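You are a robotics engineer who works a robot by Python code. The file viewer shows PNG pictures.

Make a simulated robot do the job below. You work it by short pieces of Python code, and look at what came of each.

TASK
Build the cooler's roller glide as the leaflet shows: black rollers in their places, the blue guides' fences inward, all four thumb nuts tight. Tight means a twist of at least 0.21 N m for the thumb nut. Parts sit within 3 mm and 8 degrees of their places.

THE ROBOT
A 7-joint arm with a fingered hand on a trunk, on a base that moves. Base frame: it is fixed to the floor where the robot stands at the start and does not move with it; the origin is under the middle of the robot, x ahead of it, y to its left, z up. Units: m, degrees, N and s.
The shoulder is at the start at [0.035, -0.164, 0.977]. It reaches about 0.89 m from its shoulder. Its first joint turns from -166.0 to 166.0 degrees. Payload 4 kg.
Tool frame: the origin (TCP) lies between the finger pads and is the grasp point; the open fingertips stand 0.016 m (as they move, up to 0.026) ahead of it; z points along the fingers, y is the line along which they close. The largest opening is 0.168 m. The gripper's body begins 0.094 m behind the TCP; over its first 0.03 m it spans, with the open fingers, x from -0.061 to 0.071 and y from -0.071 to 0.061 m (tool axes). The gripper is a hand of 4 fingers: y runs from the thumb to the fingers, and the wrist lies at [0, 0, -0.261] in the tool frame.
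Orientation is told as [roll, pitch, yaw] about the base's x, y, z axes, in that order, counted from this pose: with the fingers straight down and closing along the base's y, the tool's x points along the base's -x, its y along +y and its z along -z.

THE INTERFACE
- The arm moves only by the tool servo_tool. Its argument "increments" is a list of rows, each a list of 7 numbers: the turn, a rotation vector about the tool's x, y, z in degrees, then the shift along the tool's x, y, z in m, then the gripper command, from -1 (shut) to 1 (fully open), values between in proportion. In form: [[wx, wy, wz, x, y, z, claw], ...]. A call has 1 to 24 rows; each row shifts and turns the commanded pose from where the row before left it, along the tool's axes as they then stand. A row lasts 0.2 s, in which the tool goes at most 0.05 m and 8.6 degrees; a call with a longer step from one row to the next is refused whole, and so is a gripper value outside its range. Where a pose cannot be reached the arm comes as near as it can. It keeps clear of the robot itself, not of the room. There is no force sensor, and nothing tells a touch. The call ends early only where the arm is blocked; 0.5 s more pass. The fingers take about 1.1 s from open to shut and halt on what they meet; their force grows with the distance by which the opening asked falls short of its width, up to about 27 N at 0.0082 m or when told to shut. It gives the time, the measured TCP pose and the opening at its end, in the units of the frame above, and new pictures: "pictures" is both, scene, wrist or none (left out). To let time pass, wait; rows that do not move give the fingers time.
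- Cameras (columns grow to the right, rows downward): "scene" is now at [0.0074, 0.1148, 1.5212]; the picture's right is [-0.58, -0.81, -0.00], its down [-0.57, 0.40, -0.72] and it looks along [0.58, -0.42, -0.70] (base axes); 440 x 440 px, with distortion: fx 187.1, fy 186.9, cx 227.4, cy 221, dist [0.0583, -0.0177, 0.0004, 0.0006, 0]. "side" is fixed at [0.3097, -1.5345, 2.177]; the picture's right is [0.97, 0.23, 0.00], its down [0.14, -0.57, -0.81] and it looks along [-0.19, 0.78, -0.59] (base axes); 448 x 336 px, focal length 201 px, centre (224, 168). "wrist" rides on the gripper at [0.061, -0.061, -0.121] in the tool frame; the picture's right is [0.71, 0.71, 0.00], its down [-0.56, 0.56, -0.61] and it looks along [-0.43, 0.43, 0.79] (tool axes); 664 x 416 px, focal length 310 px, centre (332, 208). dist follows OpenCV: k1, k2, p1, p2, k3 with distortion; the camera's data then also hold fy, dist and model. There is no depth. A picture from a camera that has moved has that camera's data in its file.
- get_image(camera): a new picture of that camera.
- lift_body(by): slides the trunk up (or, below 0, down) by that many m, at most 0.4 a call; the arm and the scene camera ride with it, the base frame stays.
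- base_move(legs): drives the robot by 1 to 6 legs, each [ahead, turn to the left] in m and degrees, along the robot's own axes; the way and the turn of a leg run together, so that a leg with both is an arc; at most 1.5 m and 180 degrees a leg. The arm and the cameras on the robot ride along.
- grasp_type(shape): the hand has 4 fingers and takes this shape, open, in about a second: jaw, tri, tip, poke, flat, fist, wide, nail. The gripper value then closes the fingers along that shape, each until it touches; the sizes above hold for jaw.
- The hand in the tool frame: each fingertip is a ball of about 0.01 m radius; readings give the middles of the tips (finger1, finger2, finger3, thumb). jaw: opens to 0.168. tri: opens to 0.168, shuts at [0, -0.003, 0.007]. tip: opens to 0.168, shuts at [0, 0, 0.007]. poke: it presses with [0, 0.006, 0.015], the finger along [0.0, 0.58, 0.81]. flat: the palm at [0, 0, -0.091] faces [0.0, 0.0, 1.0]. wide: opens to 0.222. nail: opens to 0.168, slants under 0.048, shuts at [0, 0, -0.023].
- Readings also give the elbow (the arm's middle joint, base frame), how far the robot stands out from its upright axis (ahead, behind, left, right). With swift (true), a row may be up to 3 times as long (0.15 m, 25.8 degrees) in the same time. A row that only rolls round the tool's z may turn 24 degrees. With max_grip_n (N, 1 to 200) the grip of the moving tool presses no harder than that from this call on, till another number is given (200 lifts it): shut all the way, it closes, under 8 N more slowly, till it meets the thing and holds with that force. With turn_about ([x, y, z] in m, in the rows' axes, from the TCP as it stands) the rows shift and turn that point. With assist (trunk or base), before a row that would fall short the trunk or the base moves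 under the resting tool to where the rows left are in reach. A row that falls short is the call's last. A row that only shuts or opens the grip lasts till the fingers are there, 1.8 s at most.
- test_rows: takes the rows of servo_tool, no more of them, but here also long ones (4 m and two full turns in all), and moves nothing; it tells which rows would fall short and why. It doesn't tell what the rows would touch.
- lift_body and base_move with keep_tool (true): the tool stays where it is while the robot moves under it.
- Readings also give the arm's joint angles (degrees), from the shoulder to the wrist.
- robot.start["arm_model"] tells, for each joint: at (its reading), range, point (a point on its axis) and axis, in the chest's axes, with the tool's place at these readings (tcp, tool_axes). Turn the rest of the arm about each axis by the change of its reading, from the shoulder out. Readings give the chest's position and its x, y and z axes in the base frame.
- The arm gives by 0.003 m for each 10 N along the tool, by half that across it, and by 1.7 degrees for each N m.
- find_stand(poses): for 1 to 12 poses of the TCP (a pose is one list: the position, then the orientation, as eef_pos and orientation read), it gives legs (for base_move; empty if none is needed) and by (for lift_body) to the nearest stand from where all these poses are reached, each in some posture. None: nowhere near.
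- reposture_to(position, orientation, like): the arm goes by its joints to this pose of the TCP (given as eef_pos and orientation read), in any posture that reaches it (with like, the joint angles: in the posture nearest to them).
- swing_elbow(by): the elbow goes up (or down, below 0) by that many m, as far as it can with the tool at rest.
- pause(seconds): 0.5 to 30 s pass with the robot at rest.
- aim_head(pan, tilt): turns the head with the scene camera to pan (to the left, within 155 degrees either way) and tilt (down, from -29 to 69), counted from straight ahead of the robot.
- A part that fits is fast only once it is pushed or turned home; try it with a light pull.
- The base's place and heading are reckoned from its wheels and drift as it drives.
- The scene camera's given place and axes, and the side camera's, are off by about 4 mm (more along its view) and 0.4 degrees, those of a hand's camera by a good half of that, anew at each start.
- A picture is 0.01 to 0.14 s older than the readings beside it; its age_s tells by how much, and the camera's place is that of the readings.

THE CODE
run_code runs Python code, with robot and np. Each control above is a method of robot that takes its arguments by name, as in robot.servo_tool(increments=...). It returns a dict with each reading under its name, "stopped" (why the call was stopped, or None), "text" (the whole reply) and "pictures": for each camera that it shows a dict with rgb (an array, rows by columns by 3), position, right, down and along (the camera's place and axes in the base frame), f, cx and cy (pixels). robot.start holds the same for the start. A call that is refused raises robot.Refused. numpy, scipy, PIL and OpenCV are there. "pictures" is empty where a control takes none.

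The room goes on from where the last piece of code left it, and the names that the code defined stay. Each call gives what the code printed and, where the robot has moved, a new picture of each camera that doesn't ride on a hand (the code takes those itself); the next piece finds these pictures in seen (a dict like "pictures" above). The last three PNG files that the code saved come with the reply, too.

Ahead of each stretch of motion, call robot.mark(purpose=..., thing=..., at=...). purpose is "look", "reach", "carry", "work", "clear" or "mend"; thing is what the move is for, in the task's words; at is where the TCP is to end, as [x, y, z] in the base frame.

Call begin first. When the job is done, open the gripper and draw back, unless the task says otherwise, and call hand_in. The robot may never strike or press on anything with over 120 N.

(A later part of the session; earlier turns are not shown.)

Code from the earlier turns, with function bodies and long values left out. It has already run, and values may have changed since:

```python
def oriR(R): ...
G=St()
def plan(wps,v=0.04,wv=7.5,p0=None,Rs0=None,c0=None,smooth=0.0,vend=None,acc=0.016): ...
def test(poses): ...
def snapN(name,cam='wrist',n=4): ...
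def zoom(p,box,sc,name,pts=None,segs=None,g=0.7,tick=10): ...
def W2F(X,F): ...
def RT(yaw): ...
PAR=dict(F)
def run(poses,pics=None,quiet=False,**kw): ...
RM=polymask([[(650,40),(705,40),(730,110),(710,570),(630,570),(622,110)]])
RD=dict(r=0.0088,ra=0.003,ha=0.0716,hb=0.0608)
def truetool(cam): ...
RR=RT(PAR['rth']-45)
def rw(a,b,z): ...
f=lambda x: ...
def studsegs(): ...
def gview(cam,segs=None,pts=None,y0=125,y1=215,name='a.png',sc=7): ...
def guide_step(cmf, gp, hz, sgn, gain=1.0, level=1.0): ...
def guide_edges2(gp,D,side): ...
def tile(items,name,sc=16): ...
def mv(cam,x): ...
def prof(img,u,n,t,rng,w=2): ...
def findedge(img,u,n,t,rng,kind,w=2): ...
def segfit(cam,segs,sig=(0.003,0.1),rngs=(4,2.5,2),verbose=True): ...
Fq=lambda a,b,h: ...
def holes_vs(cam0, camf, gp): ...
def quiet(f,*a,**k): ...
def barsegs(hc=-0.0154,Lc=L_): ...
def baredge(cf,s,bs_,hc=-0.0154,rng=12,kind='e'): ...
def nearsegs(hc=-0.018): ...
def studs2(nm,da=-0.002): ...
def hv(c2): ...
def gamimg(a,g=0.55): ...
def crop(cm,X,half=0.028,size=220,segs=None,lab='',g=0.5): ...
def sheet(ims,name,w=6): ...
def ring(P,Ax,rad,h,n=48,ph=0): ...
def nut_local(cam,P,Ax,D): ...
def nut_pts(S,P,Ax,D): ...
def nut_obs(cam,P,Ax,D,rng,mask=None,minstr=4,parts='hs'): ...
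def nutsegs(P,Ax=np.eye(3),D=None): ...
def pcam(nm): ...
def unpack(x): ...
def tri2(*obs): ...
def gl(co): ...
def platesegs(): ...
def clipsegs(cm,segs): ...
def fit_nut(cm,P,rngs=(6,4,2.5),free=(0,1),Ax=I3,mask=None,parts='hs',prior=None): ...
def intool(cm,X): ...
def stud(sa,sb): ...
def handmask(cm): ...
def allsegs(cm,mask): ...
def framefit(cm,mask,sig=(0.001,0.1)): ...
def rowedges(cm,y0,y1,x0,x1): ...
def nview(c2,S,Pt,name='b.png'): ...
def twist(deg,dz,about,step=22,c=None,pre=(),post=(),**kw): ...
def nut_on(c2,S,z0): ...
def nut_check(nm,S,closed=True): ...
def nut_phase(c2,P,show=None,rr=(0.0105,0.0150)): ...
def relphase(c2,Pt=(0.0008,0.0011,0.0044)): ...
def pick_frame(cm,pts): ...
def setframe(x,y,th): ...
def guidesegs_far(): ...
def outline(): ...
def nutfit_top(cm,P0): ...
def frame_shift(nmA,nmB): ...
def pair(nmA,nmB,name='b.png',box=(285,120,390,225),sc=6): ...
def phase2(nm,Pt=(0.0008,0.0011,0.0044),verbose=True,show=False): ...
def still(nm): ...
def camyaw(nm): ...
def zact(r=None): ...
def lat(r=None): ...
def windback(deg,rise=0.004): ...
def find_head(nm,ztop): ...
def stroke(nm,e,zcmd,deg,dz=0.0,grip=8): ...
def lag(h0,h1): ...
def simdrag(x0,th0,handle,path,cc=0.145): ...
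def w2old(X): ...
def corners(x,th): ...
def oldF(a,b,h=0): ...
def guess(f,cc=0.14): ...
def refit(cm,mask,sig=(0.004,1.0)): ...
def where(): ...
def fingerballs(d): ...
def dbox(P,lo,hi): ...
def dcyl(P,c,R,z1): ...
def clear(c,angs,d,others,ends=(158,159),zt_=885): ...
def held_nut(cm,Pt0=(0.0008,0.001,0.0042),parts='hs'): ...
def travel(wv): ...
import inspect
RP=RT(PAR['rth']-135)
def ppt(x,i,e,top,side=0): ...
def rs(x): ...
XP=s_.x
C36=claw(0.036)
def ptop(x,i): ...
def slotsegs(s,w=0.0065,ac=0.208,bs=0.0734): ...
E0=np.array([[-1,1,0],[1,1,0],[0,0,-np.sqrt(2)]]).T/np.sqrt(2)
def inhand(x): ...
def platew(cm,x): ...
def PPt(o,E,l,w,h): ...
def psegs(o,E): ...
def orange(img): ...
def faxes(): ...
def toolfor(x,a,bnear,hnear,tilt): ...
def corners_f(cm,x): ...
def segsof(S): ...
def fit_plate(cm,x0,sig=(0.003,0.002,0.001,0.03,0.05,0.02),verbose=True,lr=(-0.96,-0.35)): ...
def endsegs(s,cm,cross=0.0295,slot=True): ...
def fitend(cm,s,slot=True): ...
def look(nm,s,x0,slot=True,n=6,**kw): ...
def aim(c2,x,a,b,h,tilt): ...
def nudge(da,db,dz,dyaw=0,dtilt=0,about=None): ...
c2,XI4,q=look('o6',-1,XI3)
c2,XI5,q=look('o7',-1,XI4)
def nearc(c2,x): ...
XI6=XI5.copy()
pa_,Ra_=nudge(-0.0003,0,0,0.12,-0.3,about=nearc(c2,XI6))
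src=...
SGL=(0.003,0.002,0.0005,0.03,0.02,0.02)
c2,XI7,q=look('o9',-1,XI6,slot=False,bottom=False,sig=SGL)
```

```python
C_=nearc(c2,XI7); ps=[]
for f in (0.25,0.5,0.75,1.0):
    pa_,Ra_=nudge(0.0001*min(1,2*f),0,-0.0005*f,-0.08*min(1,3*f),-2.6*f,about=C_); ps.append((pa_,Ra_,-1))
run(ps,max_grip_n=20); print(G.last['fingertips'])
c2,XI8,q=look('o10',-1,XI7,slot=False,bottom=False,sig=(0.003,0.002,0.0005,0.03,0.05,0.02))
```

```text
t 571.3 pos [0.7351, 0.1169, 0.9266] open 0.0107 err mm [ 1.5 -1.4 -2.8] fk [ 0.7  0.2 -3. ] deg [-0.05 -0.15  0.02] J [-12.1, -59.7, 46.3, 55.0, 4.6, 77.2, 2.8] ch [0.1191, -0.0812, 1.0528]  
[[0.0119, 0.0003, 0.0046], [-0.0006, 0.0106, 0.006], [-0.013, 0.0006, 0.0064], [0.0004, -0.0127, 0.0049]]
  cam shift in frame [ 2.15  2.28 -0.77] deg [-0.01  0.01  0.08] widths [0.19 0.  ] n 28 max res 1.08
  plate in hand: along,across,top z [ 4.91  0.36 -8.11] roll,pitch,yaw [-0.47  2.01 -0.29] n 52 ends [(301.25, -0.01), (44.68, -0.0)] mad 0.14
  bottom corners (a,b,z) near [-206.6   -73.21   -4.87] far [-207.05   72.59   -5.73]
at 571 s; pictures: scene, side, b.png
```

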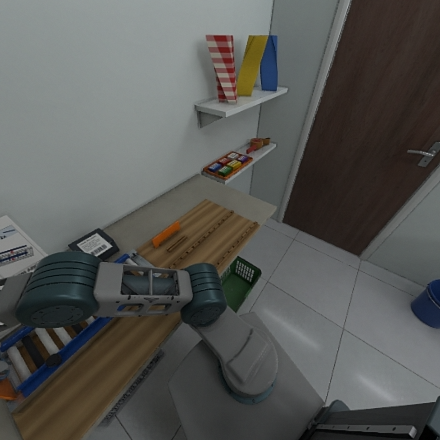

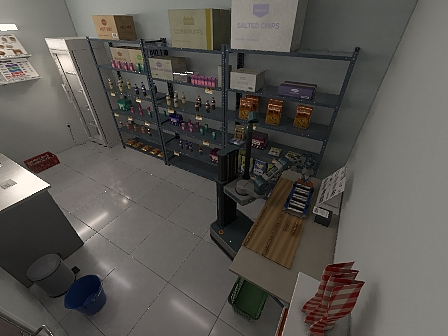

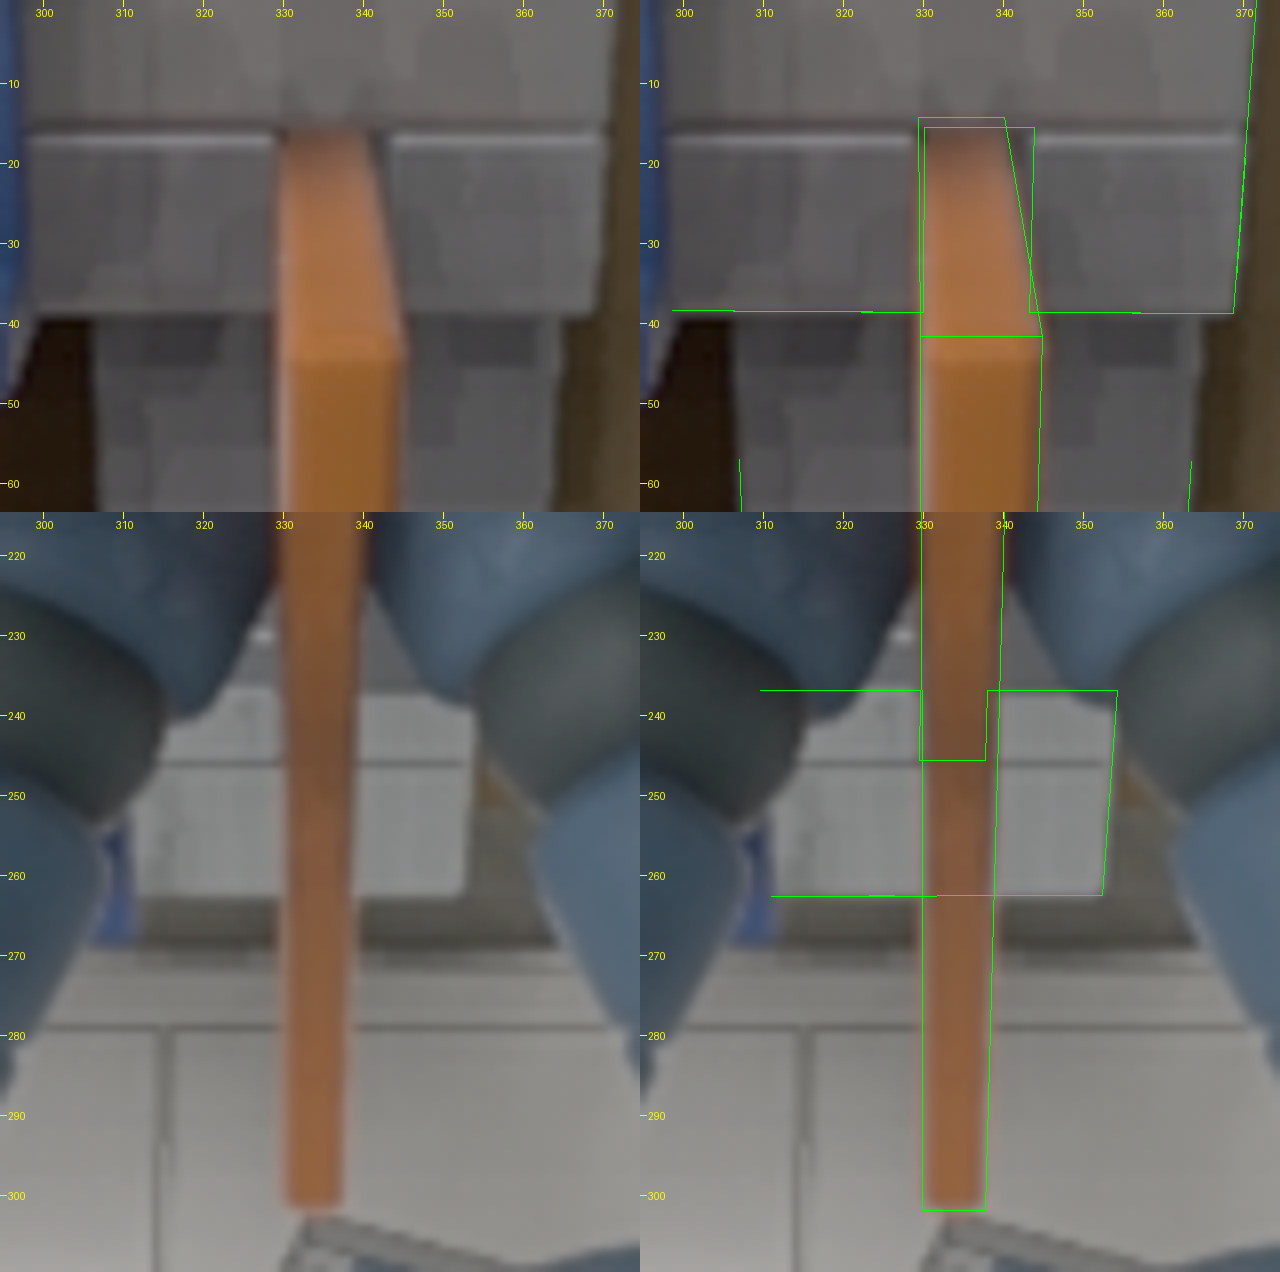

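```python
robot.mark(purpose='work',thing='orange end stop',at=[float(G.p[0]),float(G.p[1]),0.914])
ps=[]
for f in np.arange(1,7)/6:
    pa_,Ra_=nudge(-0.0004*min(1,2*f),0.0003*min(1,2*f),-0.0135*f,0,0.3*min(1,2*f)); ps.append((pa_,Ra_,-1))
run(ps,max_grip_n=20); print(G.last['fingertips'])
c2,XI9,q=look('o11',-1,XI8,slot=False,bottom=False,sig=(0.003,0.002,0.003,0.03,0.01,0.02))
```

```text
t 573.1 pos [0.7348, 0.1168, 0.9136] open 0.0107 err mm [ 0.8 -1.8 -2.3] fk [ 0.7  1.  -2. ] deg [0.03 0.13 0.02] J [-10.4, -61.7, 48.4, 53.9, 4.3, 76.2, 3.4] ch [0.1191, -0.0811, 1.0533]  
[[0.0119, 0.0003, 0.0046], [-0.0006, 0.0106, 0.006], [-0.013, 0.0006, 0.0064], [0.0004, -0.0127, 0.0049]]
  cam shift in frame [ 1.74  2.52 -0.49] deg [-0.01  0.01  0.07] widths [0.28 0.  ] n 29 max res 1.49
  plate in hand: along,across,top z [ 4.89  0.38 -8.38] roll,pitch,yaw [-0.69  2.02 -0.32] n 52 ends [(301.6, -0.01), (44.79, 0.0)] mad 0.25
  bottom corners (a,b,z) near [-207.55  -73.18  -16.66] far [-207.73   72.62  -17.47]
at 573 s; pictures: scene, side, b.png
```

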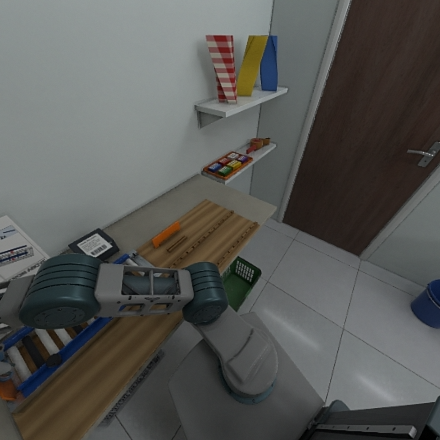

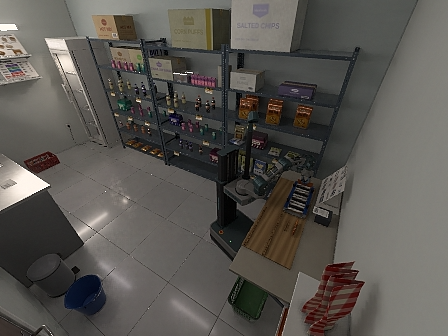

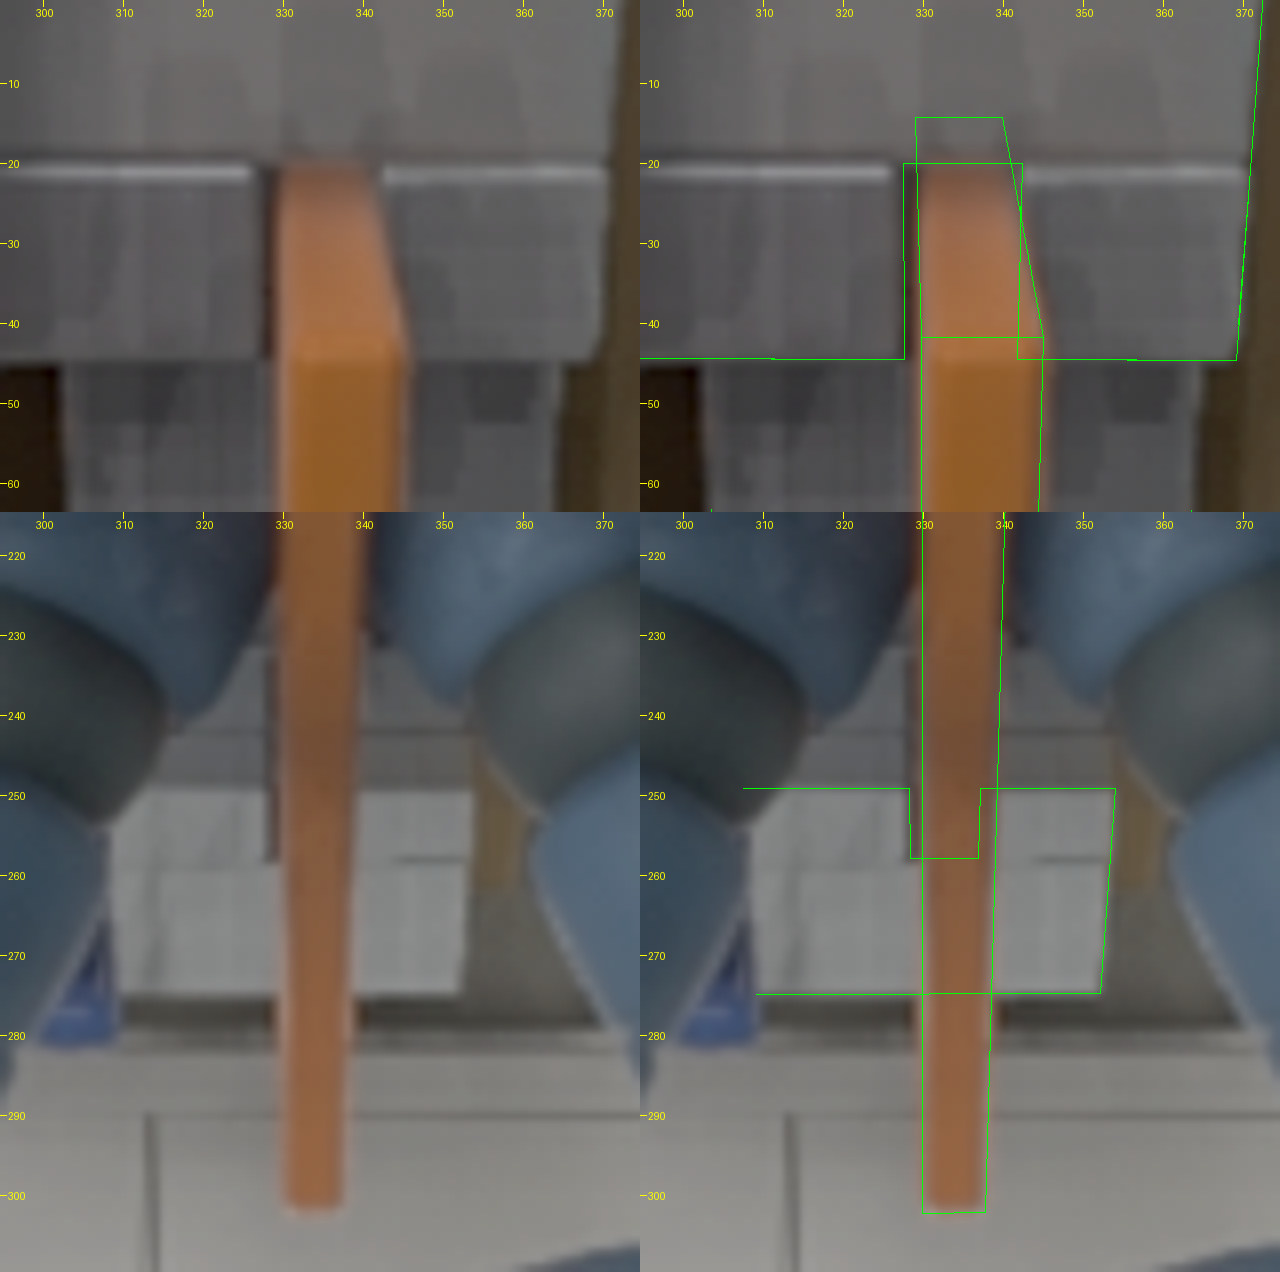

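```python
p_home=G.p.copy()
run([(p_home-[0,0,0.002*k],G.R,-1) for k in (1,2,3,3.5)],max_grip_n=20); print(G.last['fingertips'])
c2,XI10,q=look('o12',-1,XI9,slot=False,bottom=False,sig=(0.003,0.002,0.003,0.03,0.01,0.02))
```

```text
t 574.4 pos [0.7348, 0.1168, 0.9131] open 0.0108 err mm [ 0.8 -1.8  4.2] fk [ 0.4 -0.5  3.2] deg [ 0.15 -0.1  -0.07] J [-10.2, -61.9, 48.5, 54.1, 4.3, 75.7, 3.5] ch [0.1179, -0.0826, 1.0526]  
[[0.0119, 0.0003, 0.0046], [-0.0006, 0.0106, 0.006], [-0.013, 0.0006, 0.0064], [0.0004, -0.0127, 0.0049]]
  cam shift in frame [1.04 2.35 0.09] deg [ 0.   -0.01  0.18] widths [0.17 0.  ] n 29 max res 0.89
  plate in hand: along,across,top z [ 5.08  0.44 -8.48] roll,pitch,yaw [-0.89  2.06 -0.27] n 51 ends [(301.84, -0.01), (45.53, -0.01)] mad 0.25
  bottom corners (a,b,z) near [-207.66  -72.84  -17.23] far [-208.19   72.96  -17.58]
at 574 s; pictures: scene, side, b.png
```

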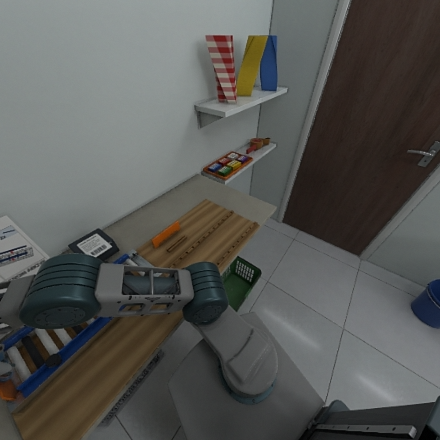

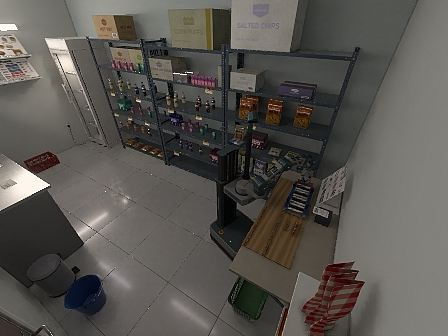

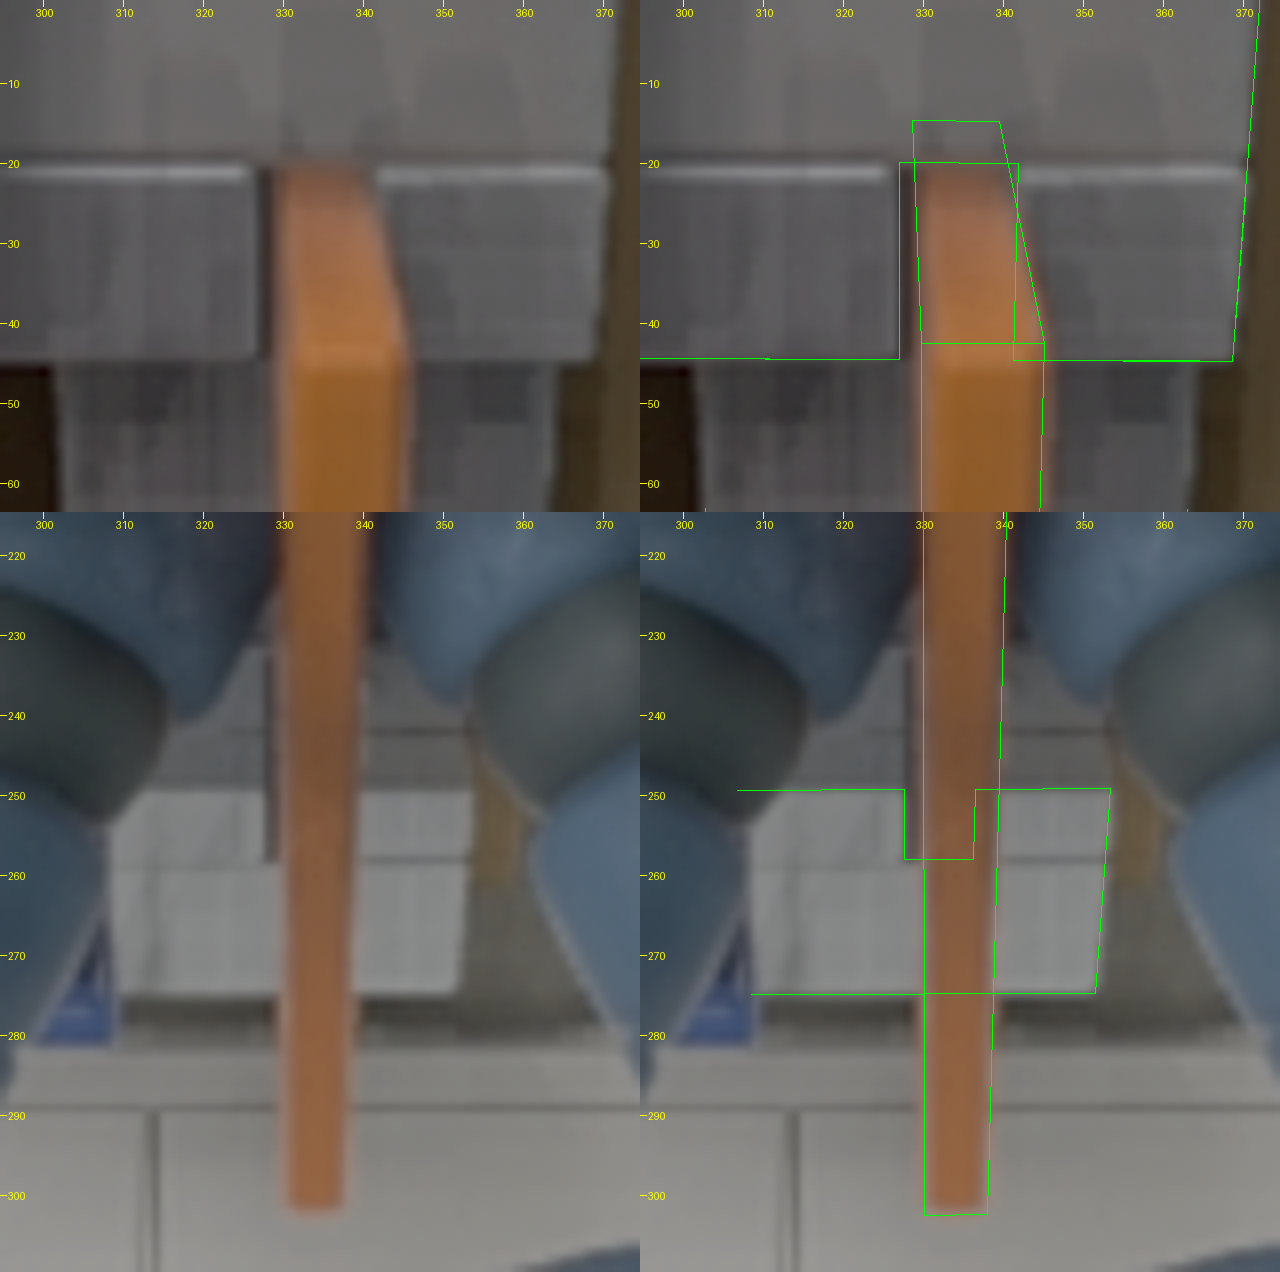

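```python
run([(p_home+[0,0,z],G.R,-1) for z in (-0.003,0.001,0.0035)],max_grip_n=20); print(G.last['fingertips'])
c2,XI11,q=look('o13',-1,XI9,slot=False,bottom=False,sig=(0.003,0.002,0.003,0.03,0.01,0.02))
```

```text
t 575.6 pos [0.7365, 0.1173, 0.9181] open 0.0108 err mm [ 2.5 -1.3 -1.3] fk [ 0.9 -0.1 -3.4] deg [-0.01  0.24  0.02] J [-10.7, -61.3, 48.1, 53.9, 4.3, 76.6, 3.3] ch [0.1194, -0.0818, 1.0528]  
[[0.0119, 0.0003, 0.0046], [-0.0006, 0.0106, 0.006], [-0.013, 0.0006, 0.0064], [0.0004, -0.0127, 0.0049]]
  cam shift in frame [ 1.37  1.95 -0.53] deg [-0.01  0.01  0.09] widths [0.15 0.  ] n 27 max res 0.37
  plate in hand: along,across,top z [ 4.99  0.36 -8.4 ] roll,pitch,yaw [-0.58  2.21 -0.33] n 52 ends [(301.36, -0.0), (45.32, -0.01)] mad 0.24
  bottom corners (a,b,z) near [-207.68  -72.95  -13.6 ] far [-207.98   72.84  -14.98]
at 576 s; pictures: scene, side, b.png
```

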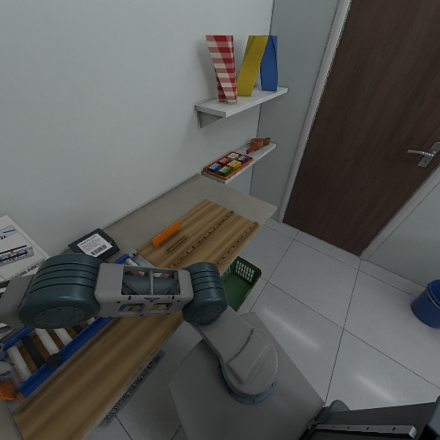

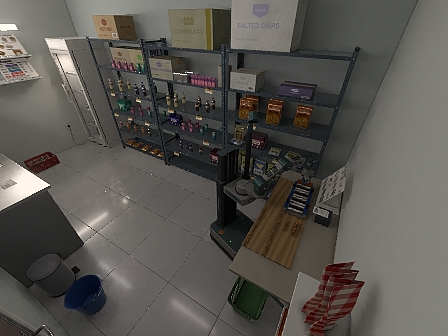

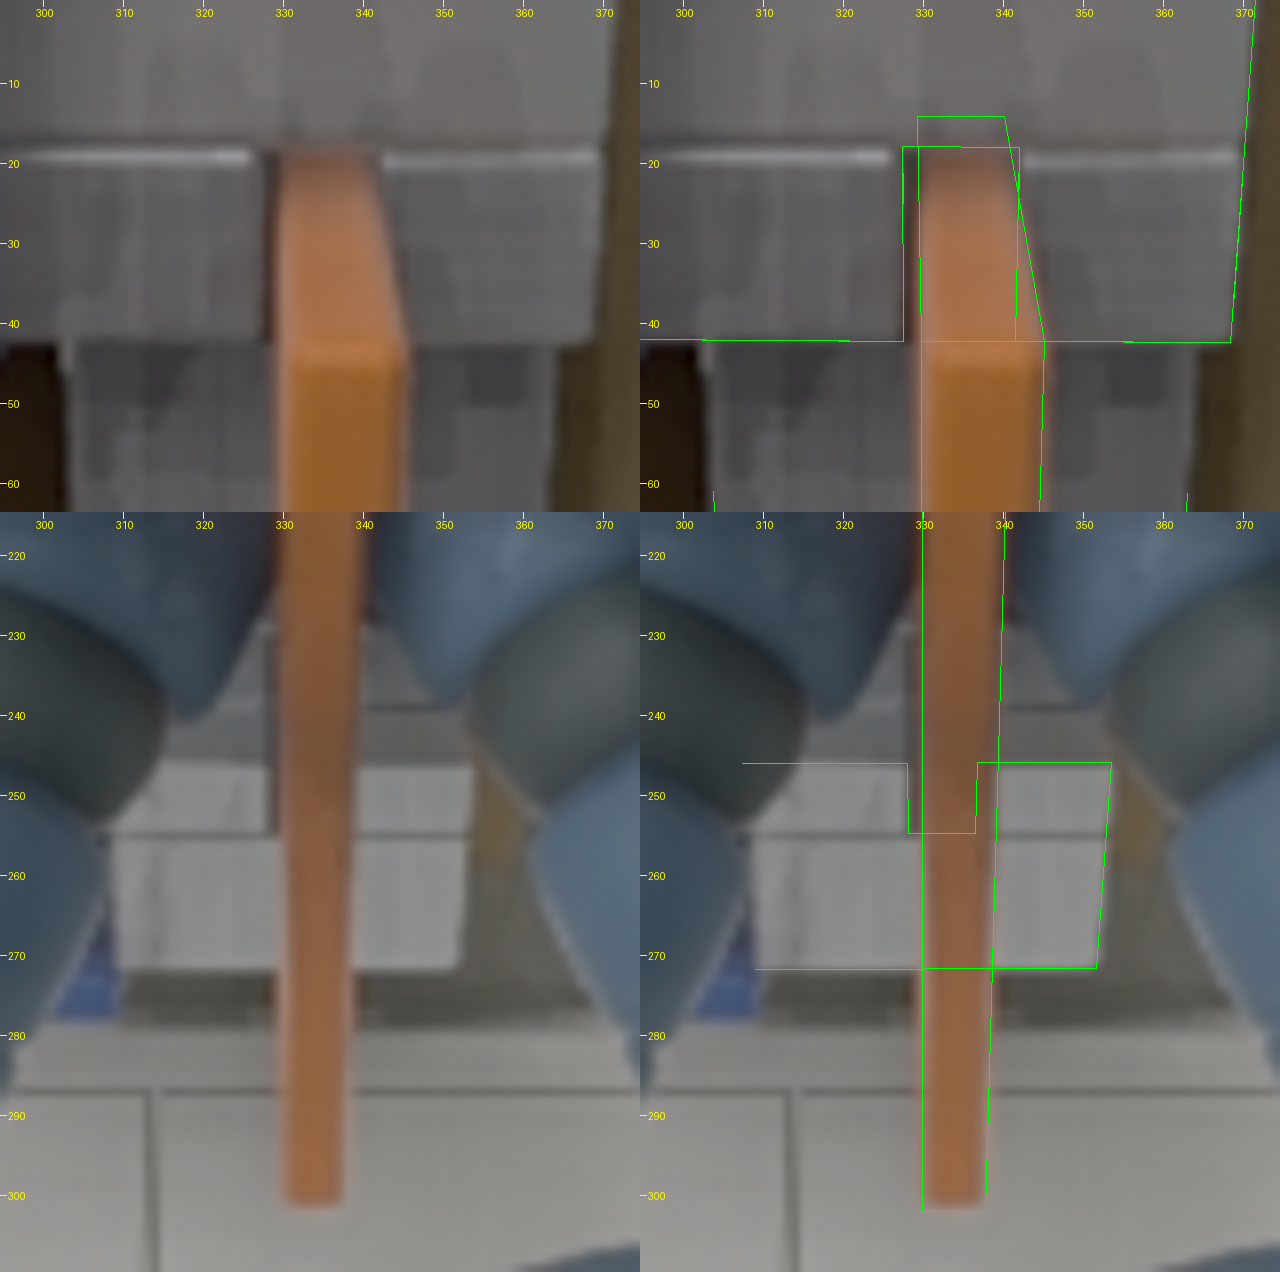

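```python
run([(p_home+[0,0,z],G.R,-1) for z in (0.0,-0.003,-0.006,-0.009,-0.0115,-0.0125)],max_grip_n=27); print(G.last['fingertips'])
c2,XI12,q=look('o14',-1,XI10,slot=False,bottom=False,sig=(0.003,0.002,0.003,0.03,0.01,0.02))
```

```text
t 576.9 pos [0.7336, 0.1175, 0.9138] open 0.0114 err mm [-0.4 -1.1 10.4] fk [0.6 0.6 8.2] deg [ 0.37 -0.37  0.13] J [-10.2, -61.9, 48.4, 54.5, 4.0, 75.1, 3.6] ch [0.1176, -0.0826, 1.0527]  
[[0.0101, 0.001, 0.0051], [-0.0006, 0.0106, 0.006], [-0.0126, 0.0002, 0.0054], [-0.0002, -0.0117, 0.0042]]
  cam shift in frame [1.81 2.81 0.  ] deg [-0.02  0.    0.13] widths [0.13 0.  ] n 28 max res 1.29
  plate in hand: along,across,top z [ 5.06  0.43 -9.26] roll,pitch,yaw [-1.    2.38 -0.29] n 51 ends [(302.32, 0.0), (46.29, -0.01)] mad 0.28
  bottom corners (a,b,z) near [-207.58  -72.65  -16.88] far [-208.25   73.14  -17.53]
at 577 s; pictures: scene, side, b.png
```

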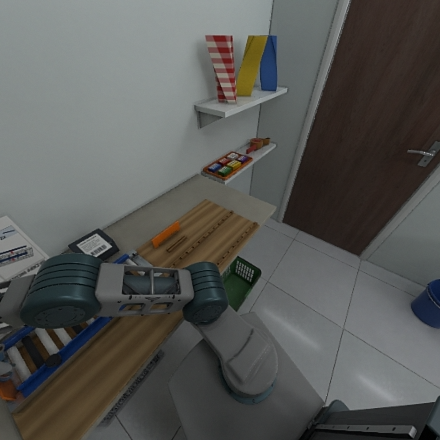

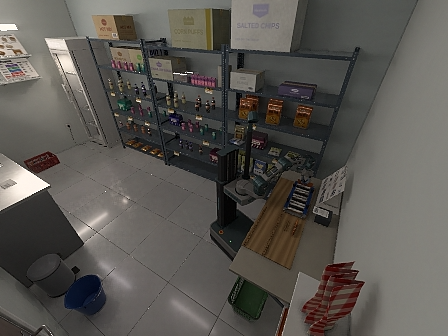

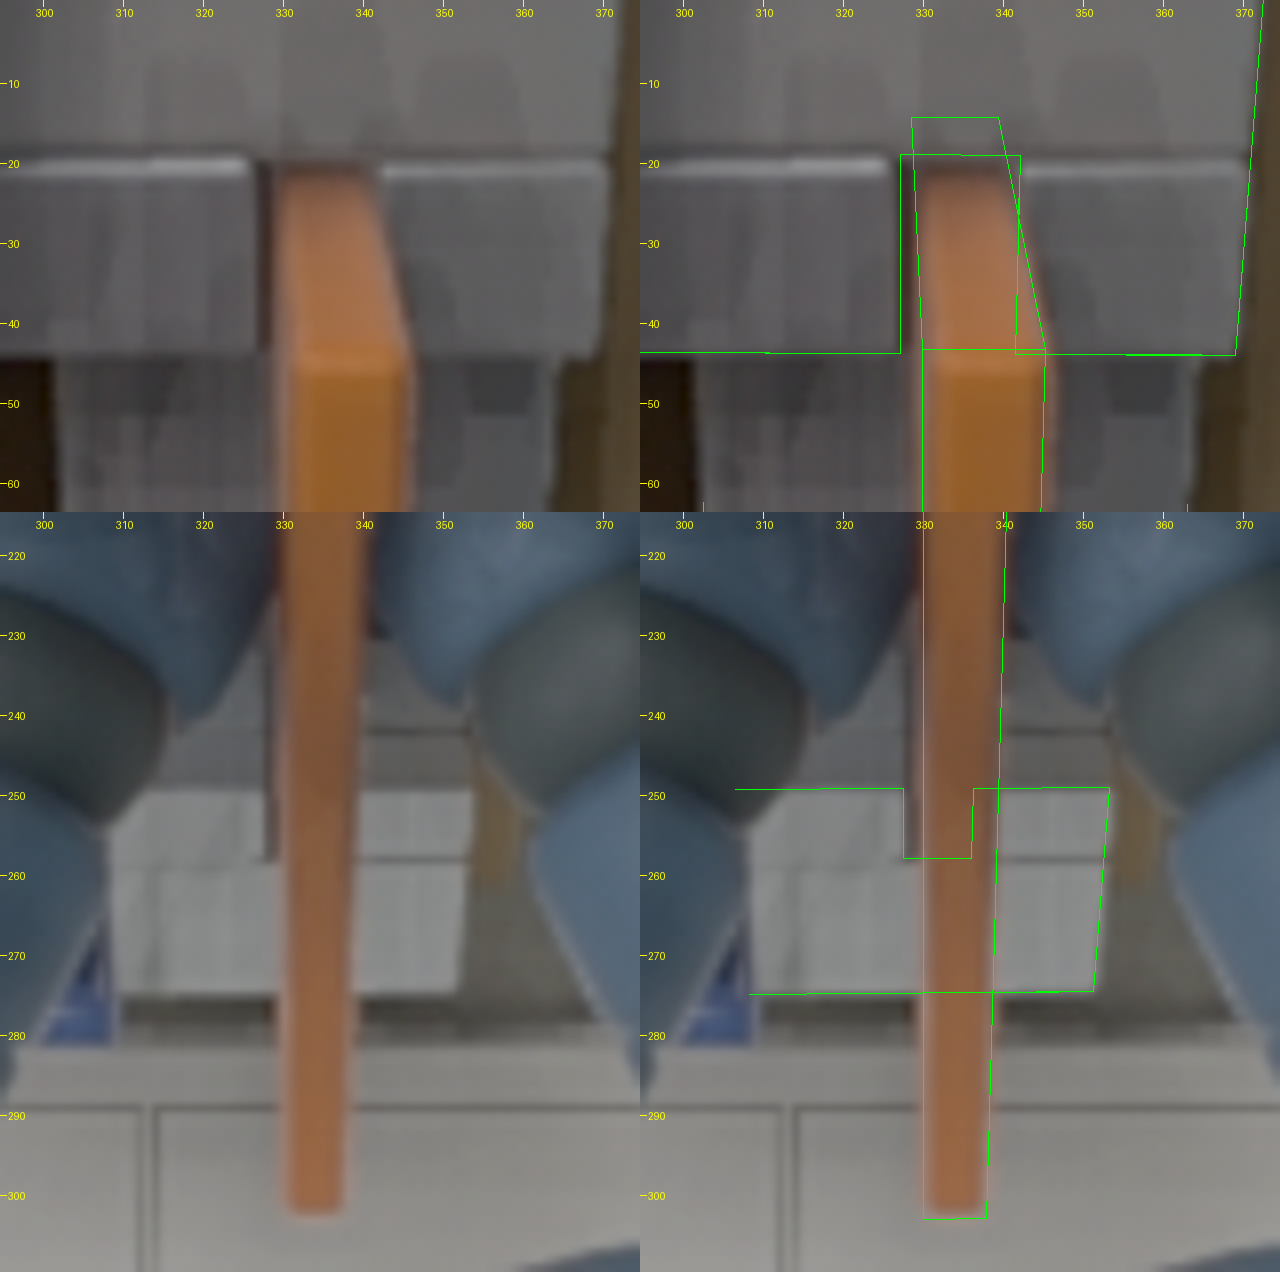

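```python
run([(p_home+[0,0,z],G.R,-1) for z in (-0.008,-0.003,0.0003,0.0012,0.002)],max_grip_n=27); print(G.last['fingertips'])
c2,XI13,q=look('o15',-1,XI12,slot=False,bottom=False,sig=(0.003,0.002,0.003,0.03,0.01,0.02))
```

```text
t 578.3 pos [0.7353, 0.1174, 0.9153] open 0.0117 err mm [ 1.3 -1.2 -2.6] fk [ 0.6 -0.9 -2.9] deg [0.04 0.15 0.12] J [-10.7, -61.3, 47.9, 54.5, 4.2, 76.1, 3.3] ch [0.1193, -0.0824, 1.053]  
[[0.0101, 0.001, 0.0051], [-0.0006, 0.0106, 0.006], [-0.0126, 0.0002, 0.0054], [-0.0002, -0.0117, 0.0042]]
  cam shift in frame [ 0.94  2.25 -0.51] deg [ 0.    0.   -0.12] widths [0.13 0.  ] n 27 max res 0.21
  plate in hand: along,across,top z [ 5.1   0.48 -8.86] roll,pitch,yaw [-0.73  2.65 -0.29] n 52 ends [(301.33, 0.01), (46.44, -0.0)] mad 0.32
  bottom corners (a,b,z) near [-206.93  -73.42  -14.39] far [-207.     72.36  -16.81]
at 578 s; pictures: scene, side, b.png
```

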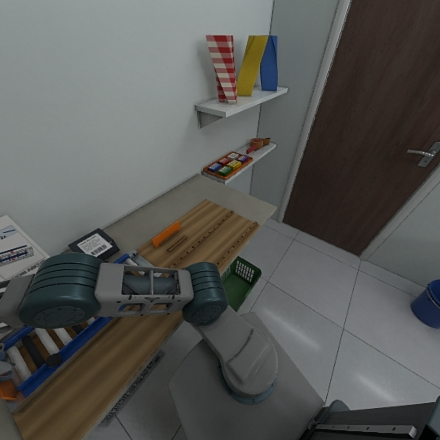

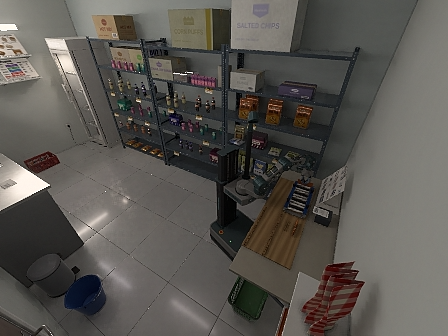

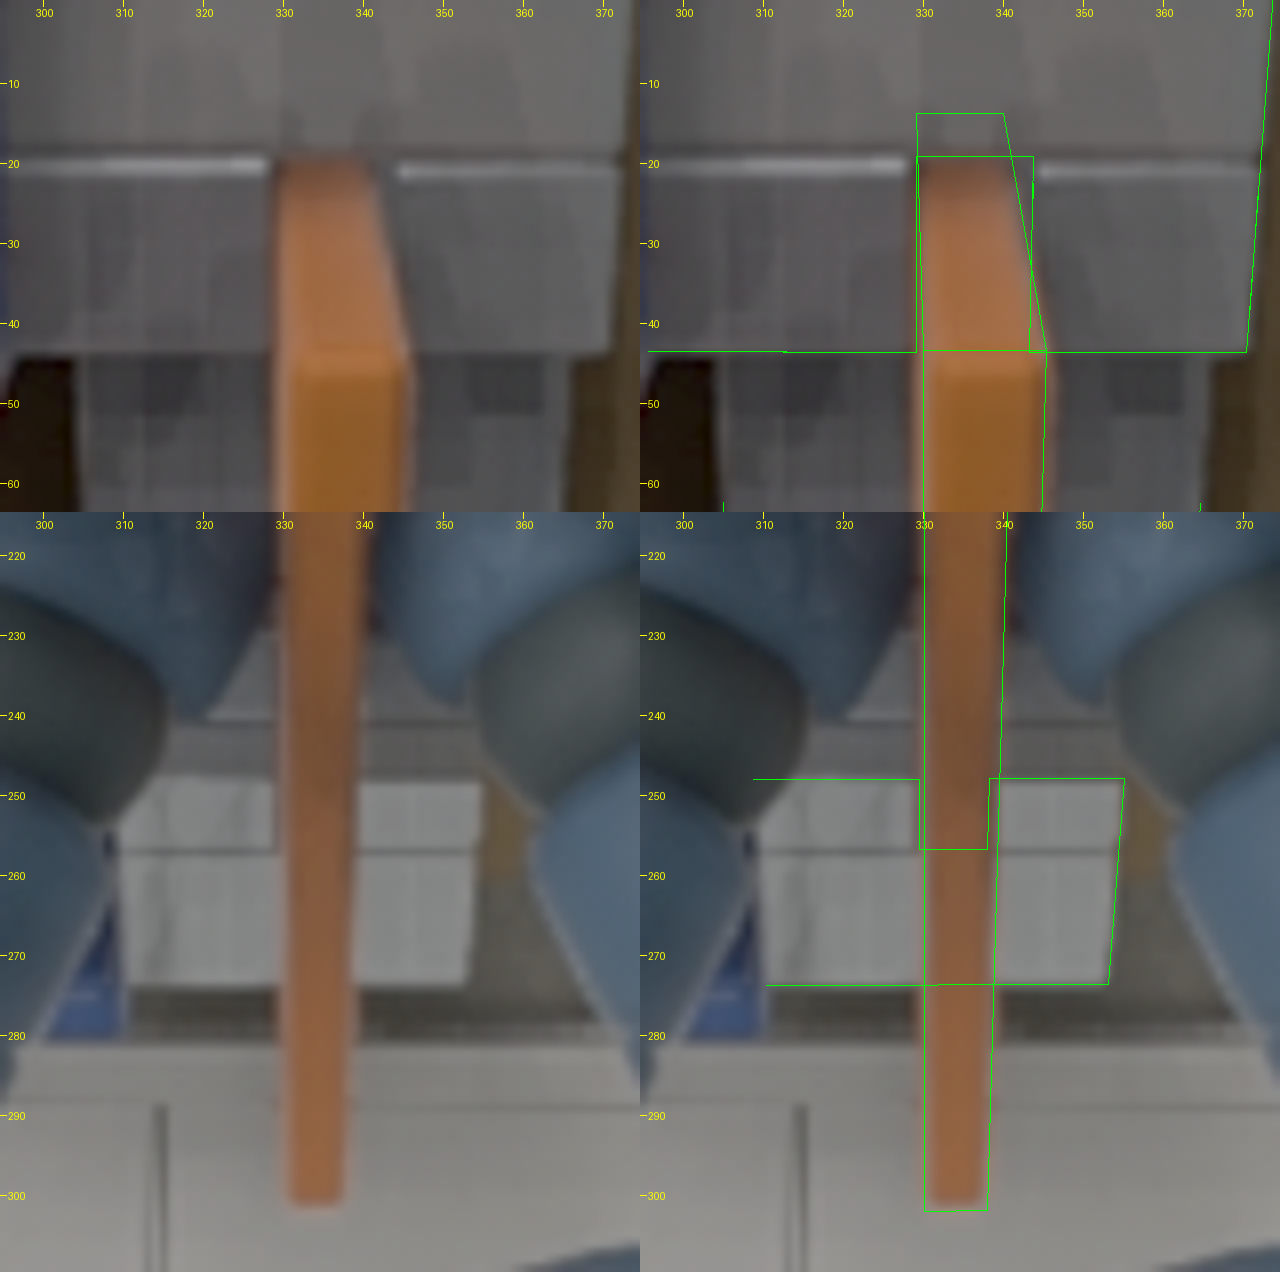

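```python
print('RR,RD,RM',RR if np.isscalar(RR) else type(RR),RD if np.isscalar(RD) else type(RD),RM if np.isscalar(RM) else type(RM))
robot.mark(purpose='clear',thing='orange end stop',at=[float(G.p[0]),float(G.p[1]),0.965])
run([(p_home+[0,0,-0.0003],G.R,-1),(p_home+[0,0,-0.0003],G.R,C36)]); print(G.last['fingertips'])
c2,XI14,q=look('o16',-1,XI12,slot=False,bottom=False,sig=(0.003,0.002,0.003,0.05,0.02,0.02))
```

```text
RR,RD,RM <class 'numpy.ndarray'> <class 'dict'> <class 'numpy.ndarray'>
t 579.7 pos [0.7348, 0.1178, 0.9126] open 0.0369 err mm [ 0.8 -0.8 -3. ] fk [ 1.  -1.3 -2.9] deg [0.06 0.16 0.03] J [-10.6, -61.3, 48.1, 54.6, 4.0, 75.8, 3.5] ch [0.1193, -0.0824, 1.053]  
[[0.027, -0.0004, 0.0057], [-0.0001, 0.0271, 0.006], [-0.0282, 0.0002, 0.0067], [-0.0008, -0.0279, 0.0064]]
  cam shift in frame [ 1.1   2.16 -0.64] deg [-0.01  0.01  0.08] widths [0.13 0.  ] n 25 max res 1.1
  plate in hand: along,across,top z [ 5.22 -0.05 -8.61] roll,pitch,yaw [-0.31  1.31 -0.26] n 52 ends [(303.49, -0.01), (45.41, 0.01)] mad 0.21
  bottom corners (a,b,z) near [-207.08  -71.92  -18.84] far [-207.59   73.88  -17.93]
at 580 s; pictures: scene, side, b.png
```

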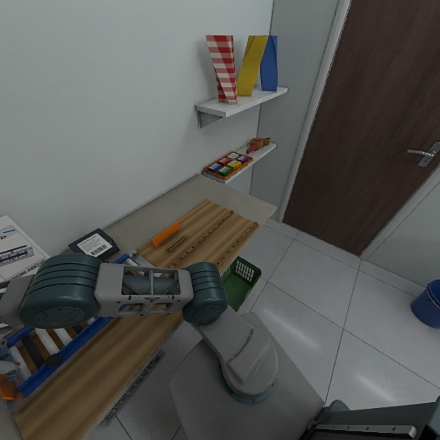

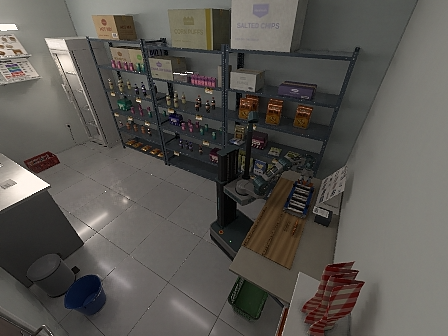

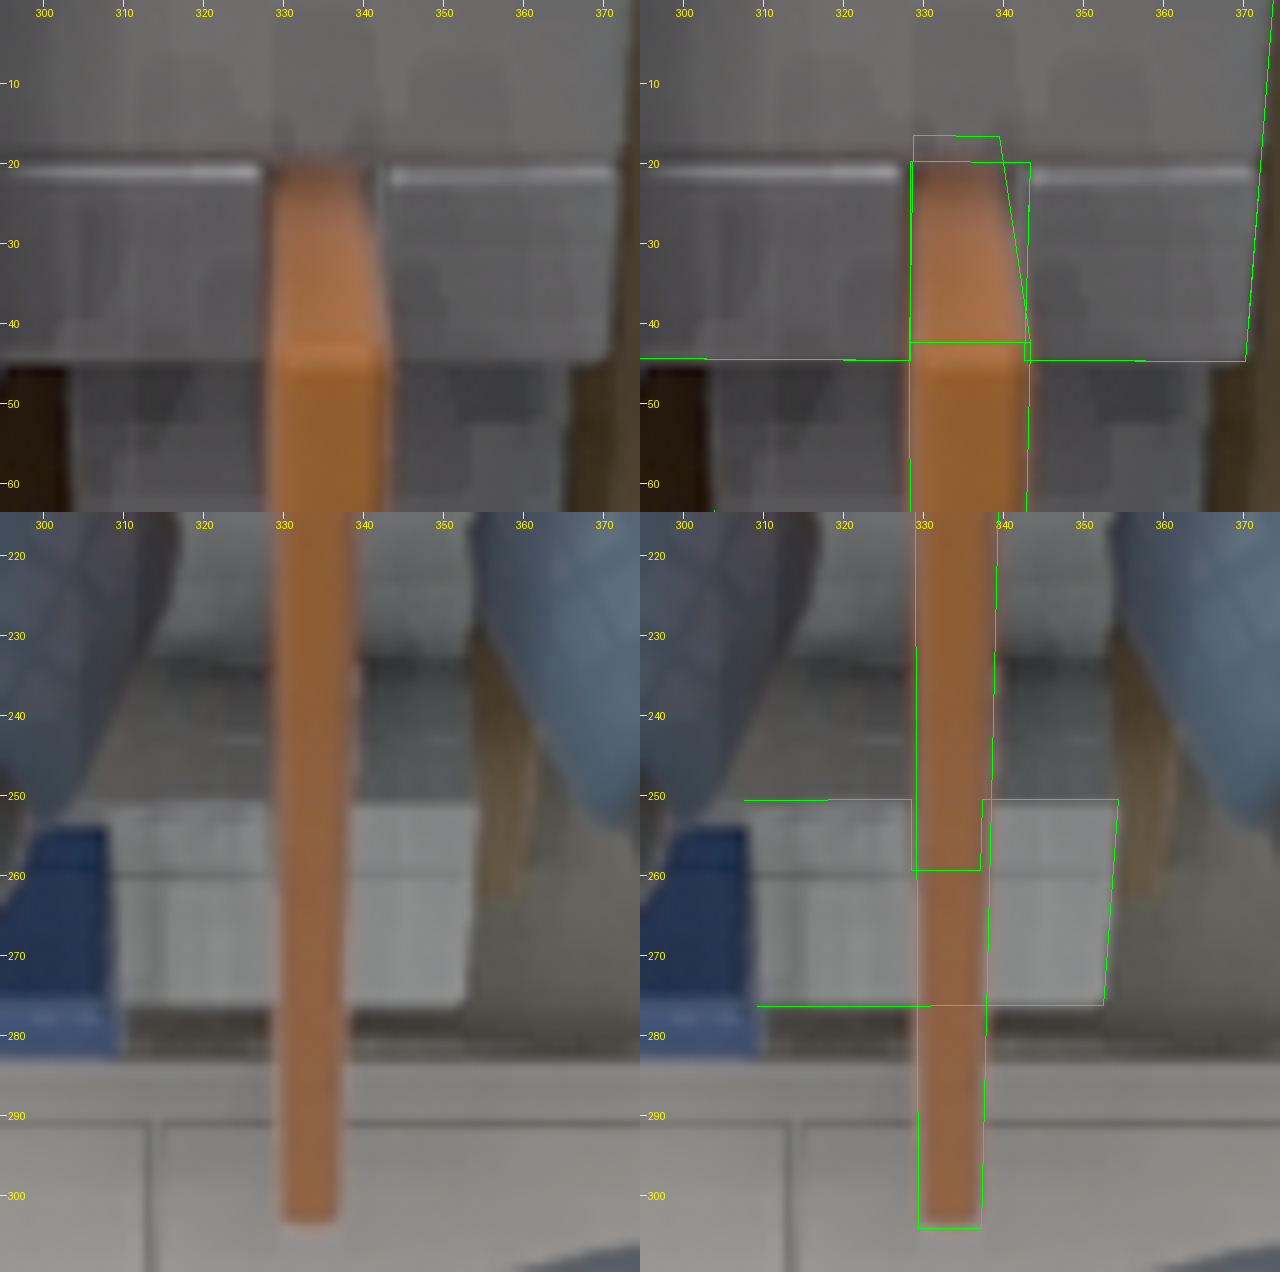

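```python
pH=np.ravel(rw(82.5,206.2,0.945))-RP@np.array([0.0004,0.0004,0])
ya=oriR(G.R)[2]; yb=oriR(RP)[2]
wps=[(G.p+[0,0,0.045],G.R,C36),(np.r_[G.p[:2]-[0.012,0.06],0.975],RT(ya-10),C36),(pH+[0.012,0.055,0.027],RT(yb+4),C36),(pH,RP,C36)]
ps=plan(wps,v=0.045,wv=8,smooth=0.6)
for p_,R_,c_ in ps: print(np.round(p_,3),np.round(oriR(R_),1),np.round(np.ravel(W2F(p_,PAR))[:2],3))
t_=test(ps); assert 'every row' in t_['text']
robot.mark(purpose='reach',thing='orange end stop',at=[float(pH[0]),float(pH[1]),0.906])
run(ps)
snapN('p1'); cm=pcam('p1')
zoom(cm,(200,0,550,340),3,'a.png',segs=ptop(XP,1),g=0.6,tick=20)
for e_ in (0,0.5,1): print(np.round(intool(cm,ppt(XP,1,e_,1))*1e3,2))
tp,tR=truetool(cm); xh=fit_plate(cm,np.array([(intool(cm,ppt(XP,1,0.5,1))@E0[:,0]),(intool(cm,ppt(XP,1,0.5,1))@E0[:,1]),tp[2]-0.9121,0,0,0]),sig=(0.003,0.002,0.001,0.02,0.003,0.02))
```

```text
[0.734 0.119 0.931] [  1.7  -0.9 -60.3] [-0.209 -0.008]
[0.733 0.112 0.956] [  1.5  -0.8 -61.5] [-0.202 -0.007]
[0.726 0.077 0.97 ] [  0.6  -0.3 -67.2] [-0.167 -0.004]
[0.718 0.035 0.975] [  0.   -0.  -74.5] [-0.124 -0.001]
[ 0.71  -0.008  0.975] [  0.    0.  -82.1] [-0.08   0.003]
[ 0.702 -0.052  0.974] [  0.    0.  -89.7] [-0.036  0.007]
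[ 0.694 -0.095  0.974] [  0.    0.  -97.3] [0.007 0.011]
[ 0.686 -0.138  0.974] [   0.     0.  -104.9] [0.051 0.015]
[ 0.678 -0.181  0.973] [   0.     0.  -112.4] [0.094 0.019]
[ 0.67  -0.224  0.973] [   0.    0. -120.] [0.138 0.023]
[ 0.662 -0.267  0.973] [   0.     0.  -127.6] [0.182 0.027]
[ 0.654 -0.31   0.972] [   0.     0.  -135.2] [0.225 0.031]
[ 0.646 -0.353  0.972] [   0.     0.  -142.8] [0.269 0.035]
[ 0.638 -0.393  0.964] [   0.     0.  -148.3] [0.31  0.038]
[ 0.632 -0.421  0.952] [   0.     0.  -150.4] [0.338 0.04 ]
[ 0.629 -0.434  0.945] [   0.     0.  -151.4] [0.352 0.041]
every row is in reach
fingertips at the last pose, as now bent (base frame): [[0.654, -0.422, 0.936], [0.643, -0.46, 0.936], [0.605, -0.448, 0.935], [0.617, -0.41, 0.935]]
t 583.5 pos [0.6276, -0.4344, 0.939] open 0.0369 err mm [-1.8 -0.3 -6. ] fk [-1.7  0.2 -5.6] deg [ 0.22  0.03 -0.07] J [39.5, -53.2, 29.7, 79.9, -0.6, 70.5, 40.9] ch [0.1198, -0.0823, 1.0525]  
[ 50.79 -47.33  27.52]
[-0.84  4.25 27.3 ]
[-52.48  55.82  27.07]
  plate in hand: along,across,top z [ 4.12  2.48 25.88] roll,pitch,yaw [-0.09 -0.07 -0.16] n 59 ends [(262.39, -0.02), (8.73, -0.04), (24.76, 0.05)] mad 0.24
at 584 s; pictures: scene, side, a.png
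```

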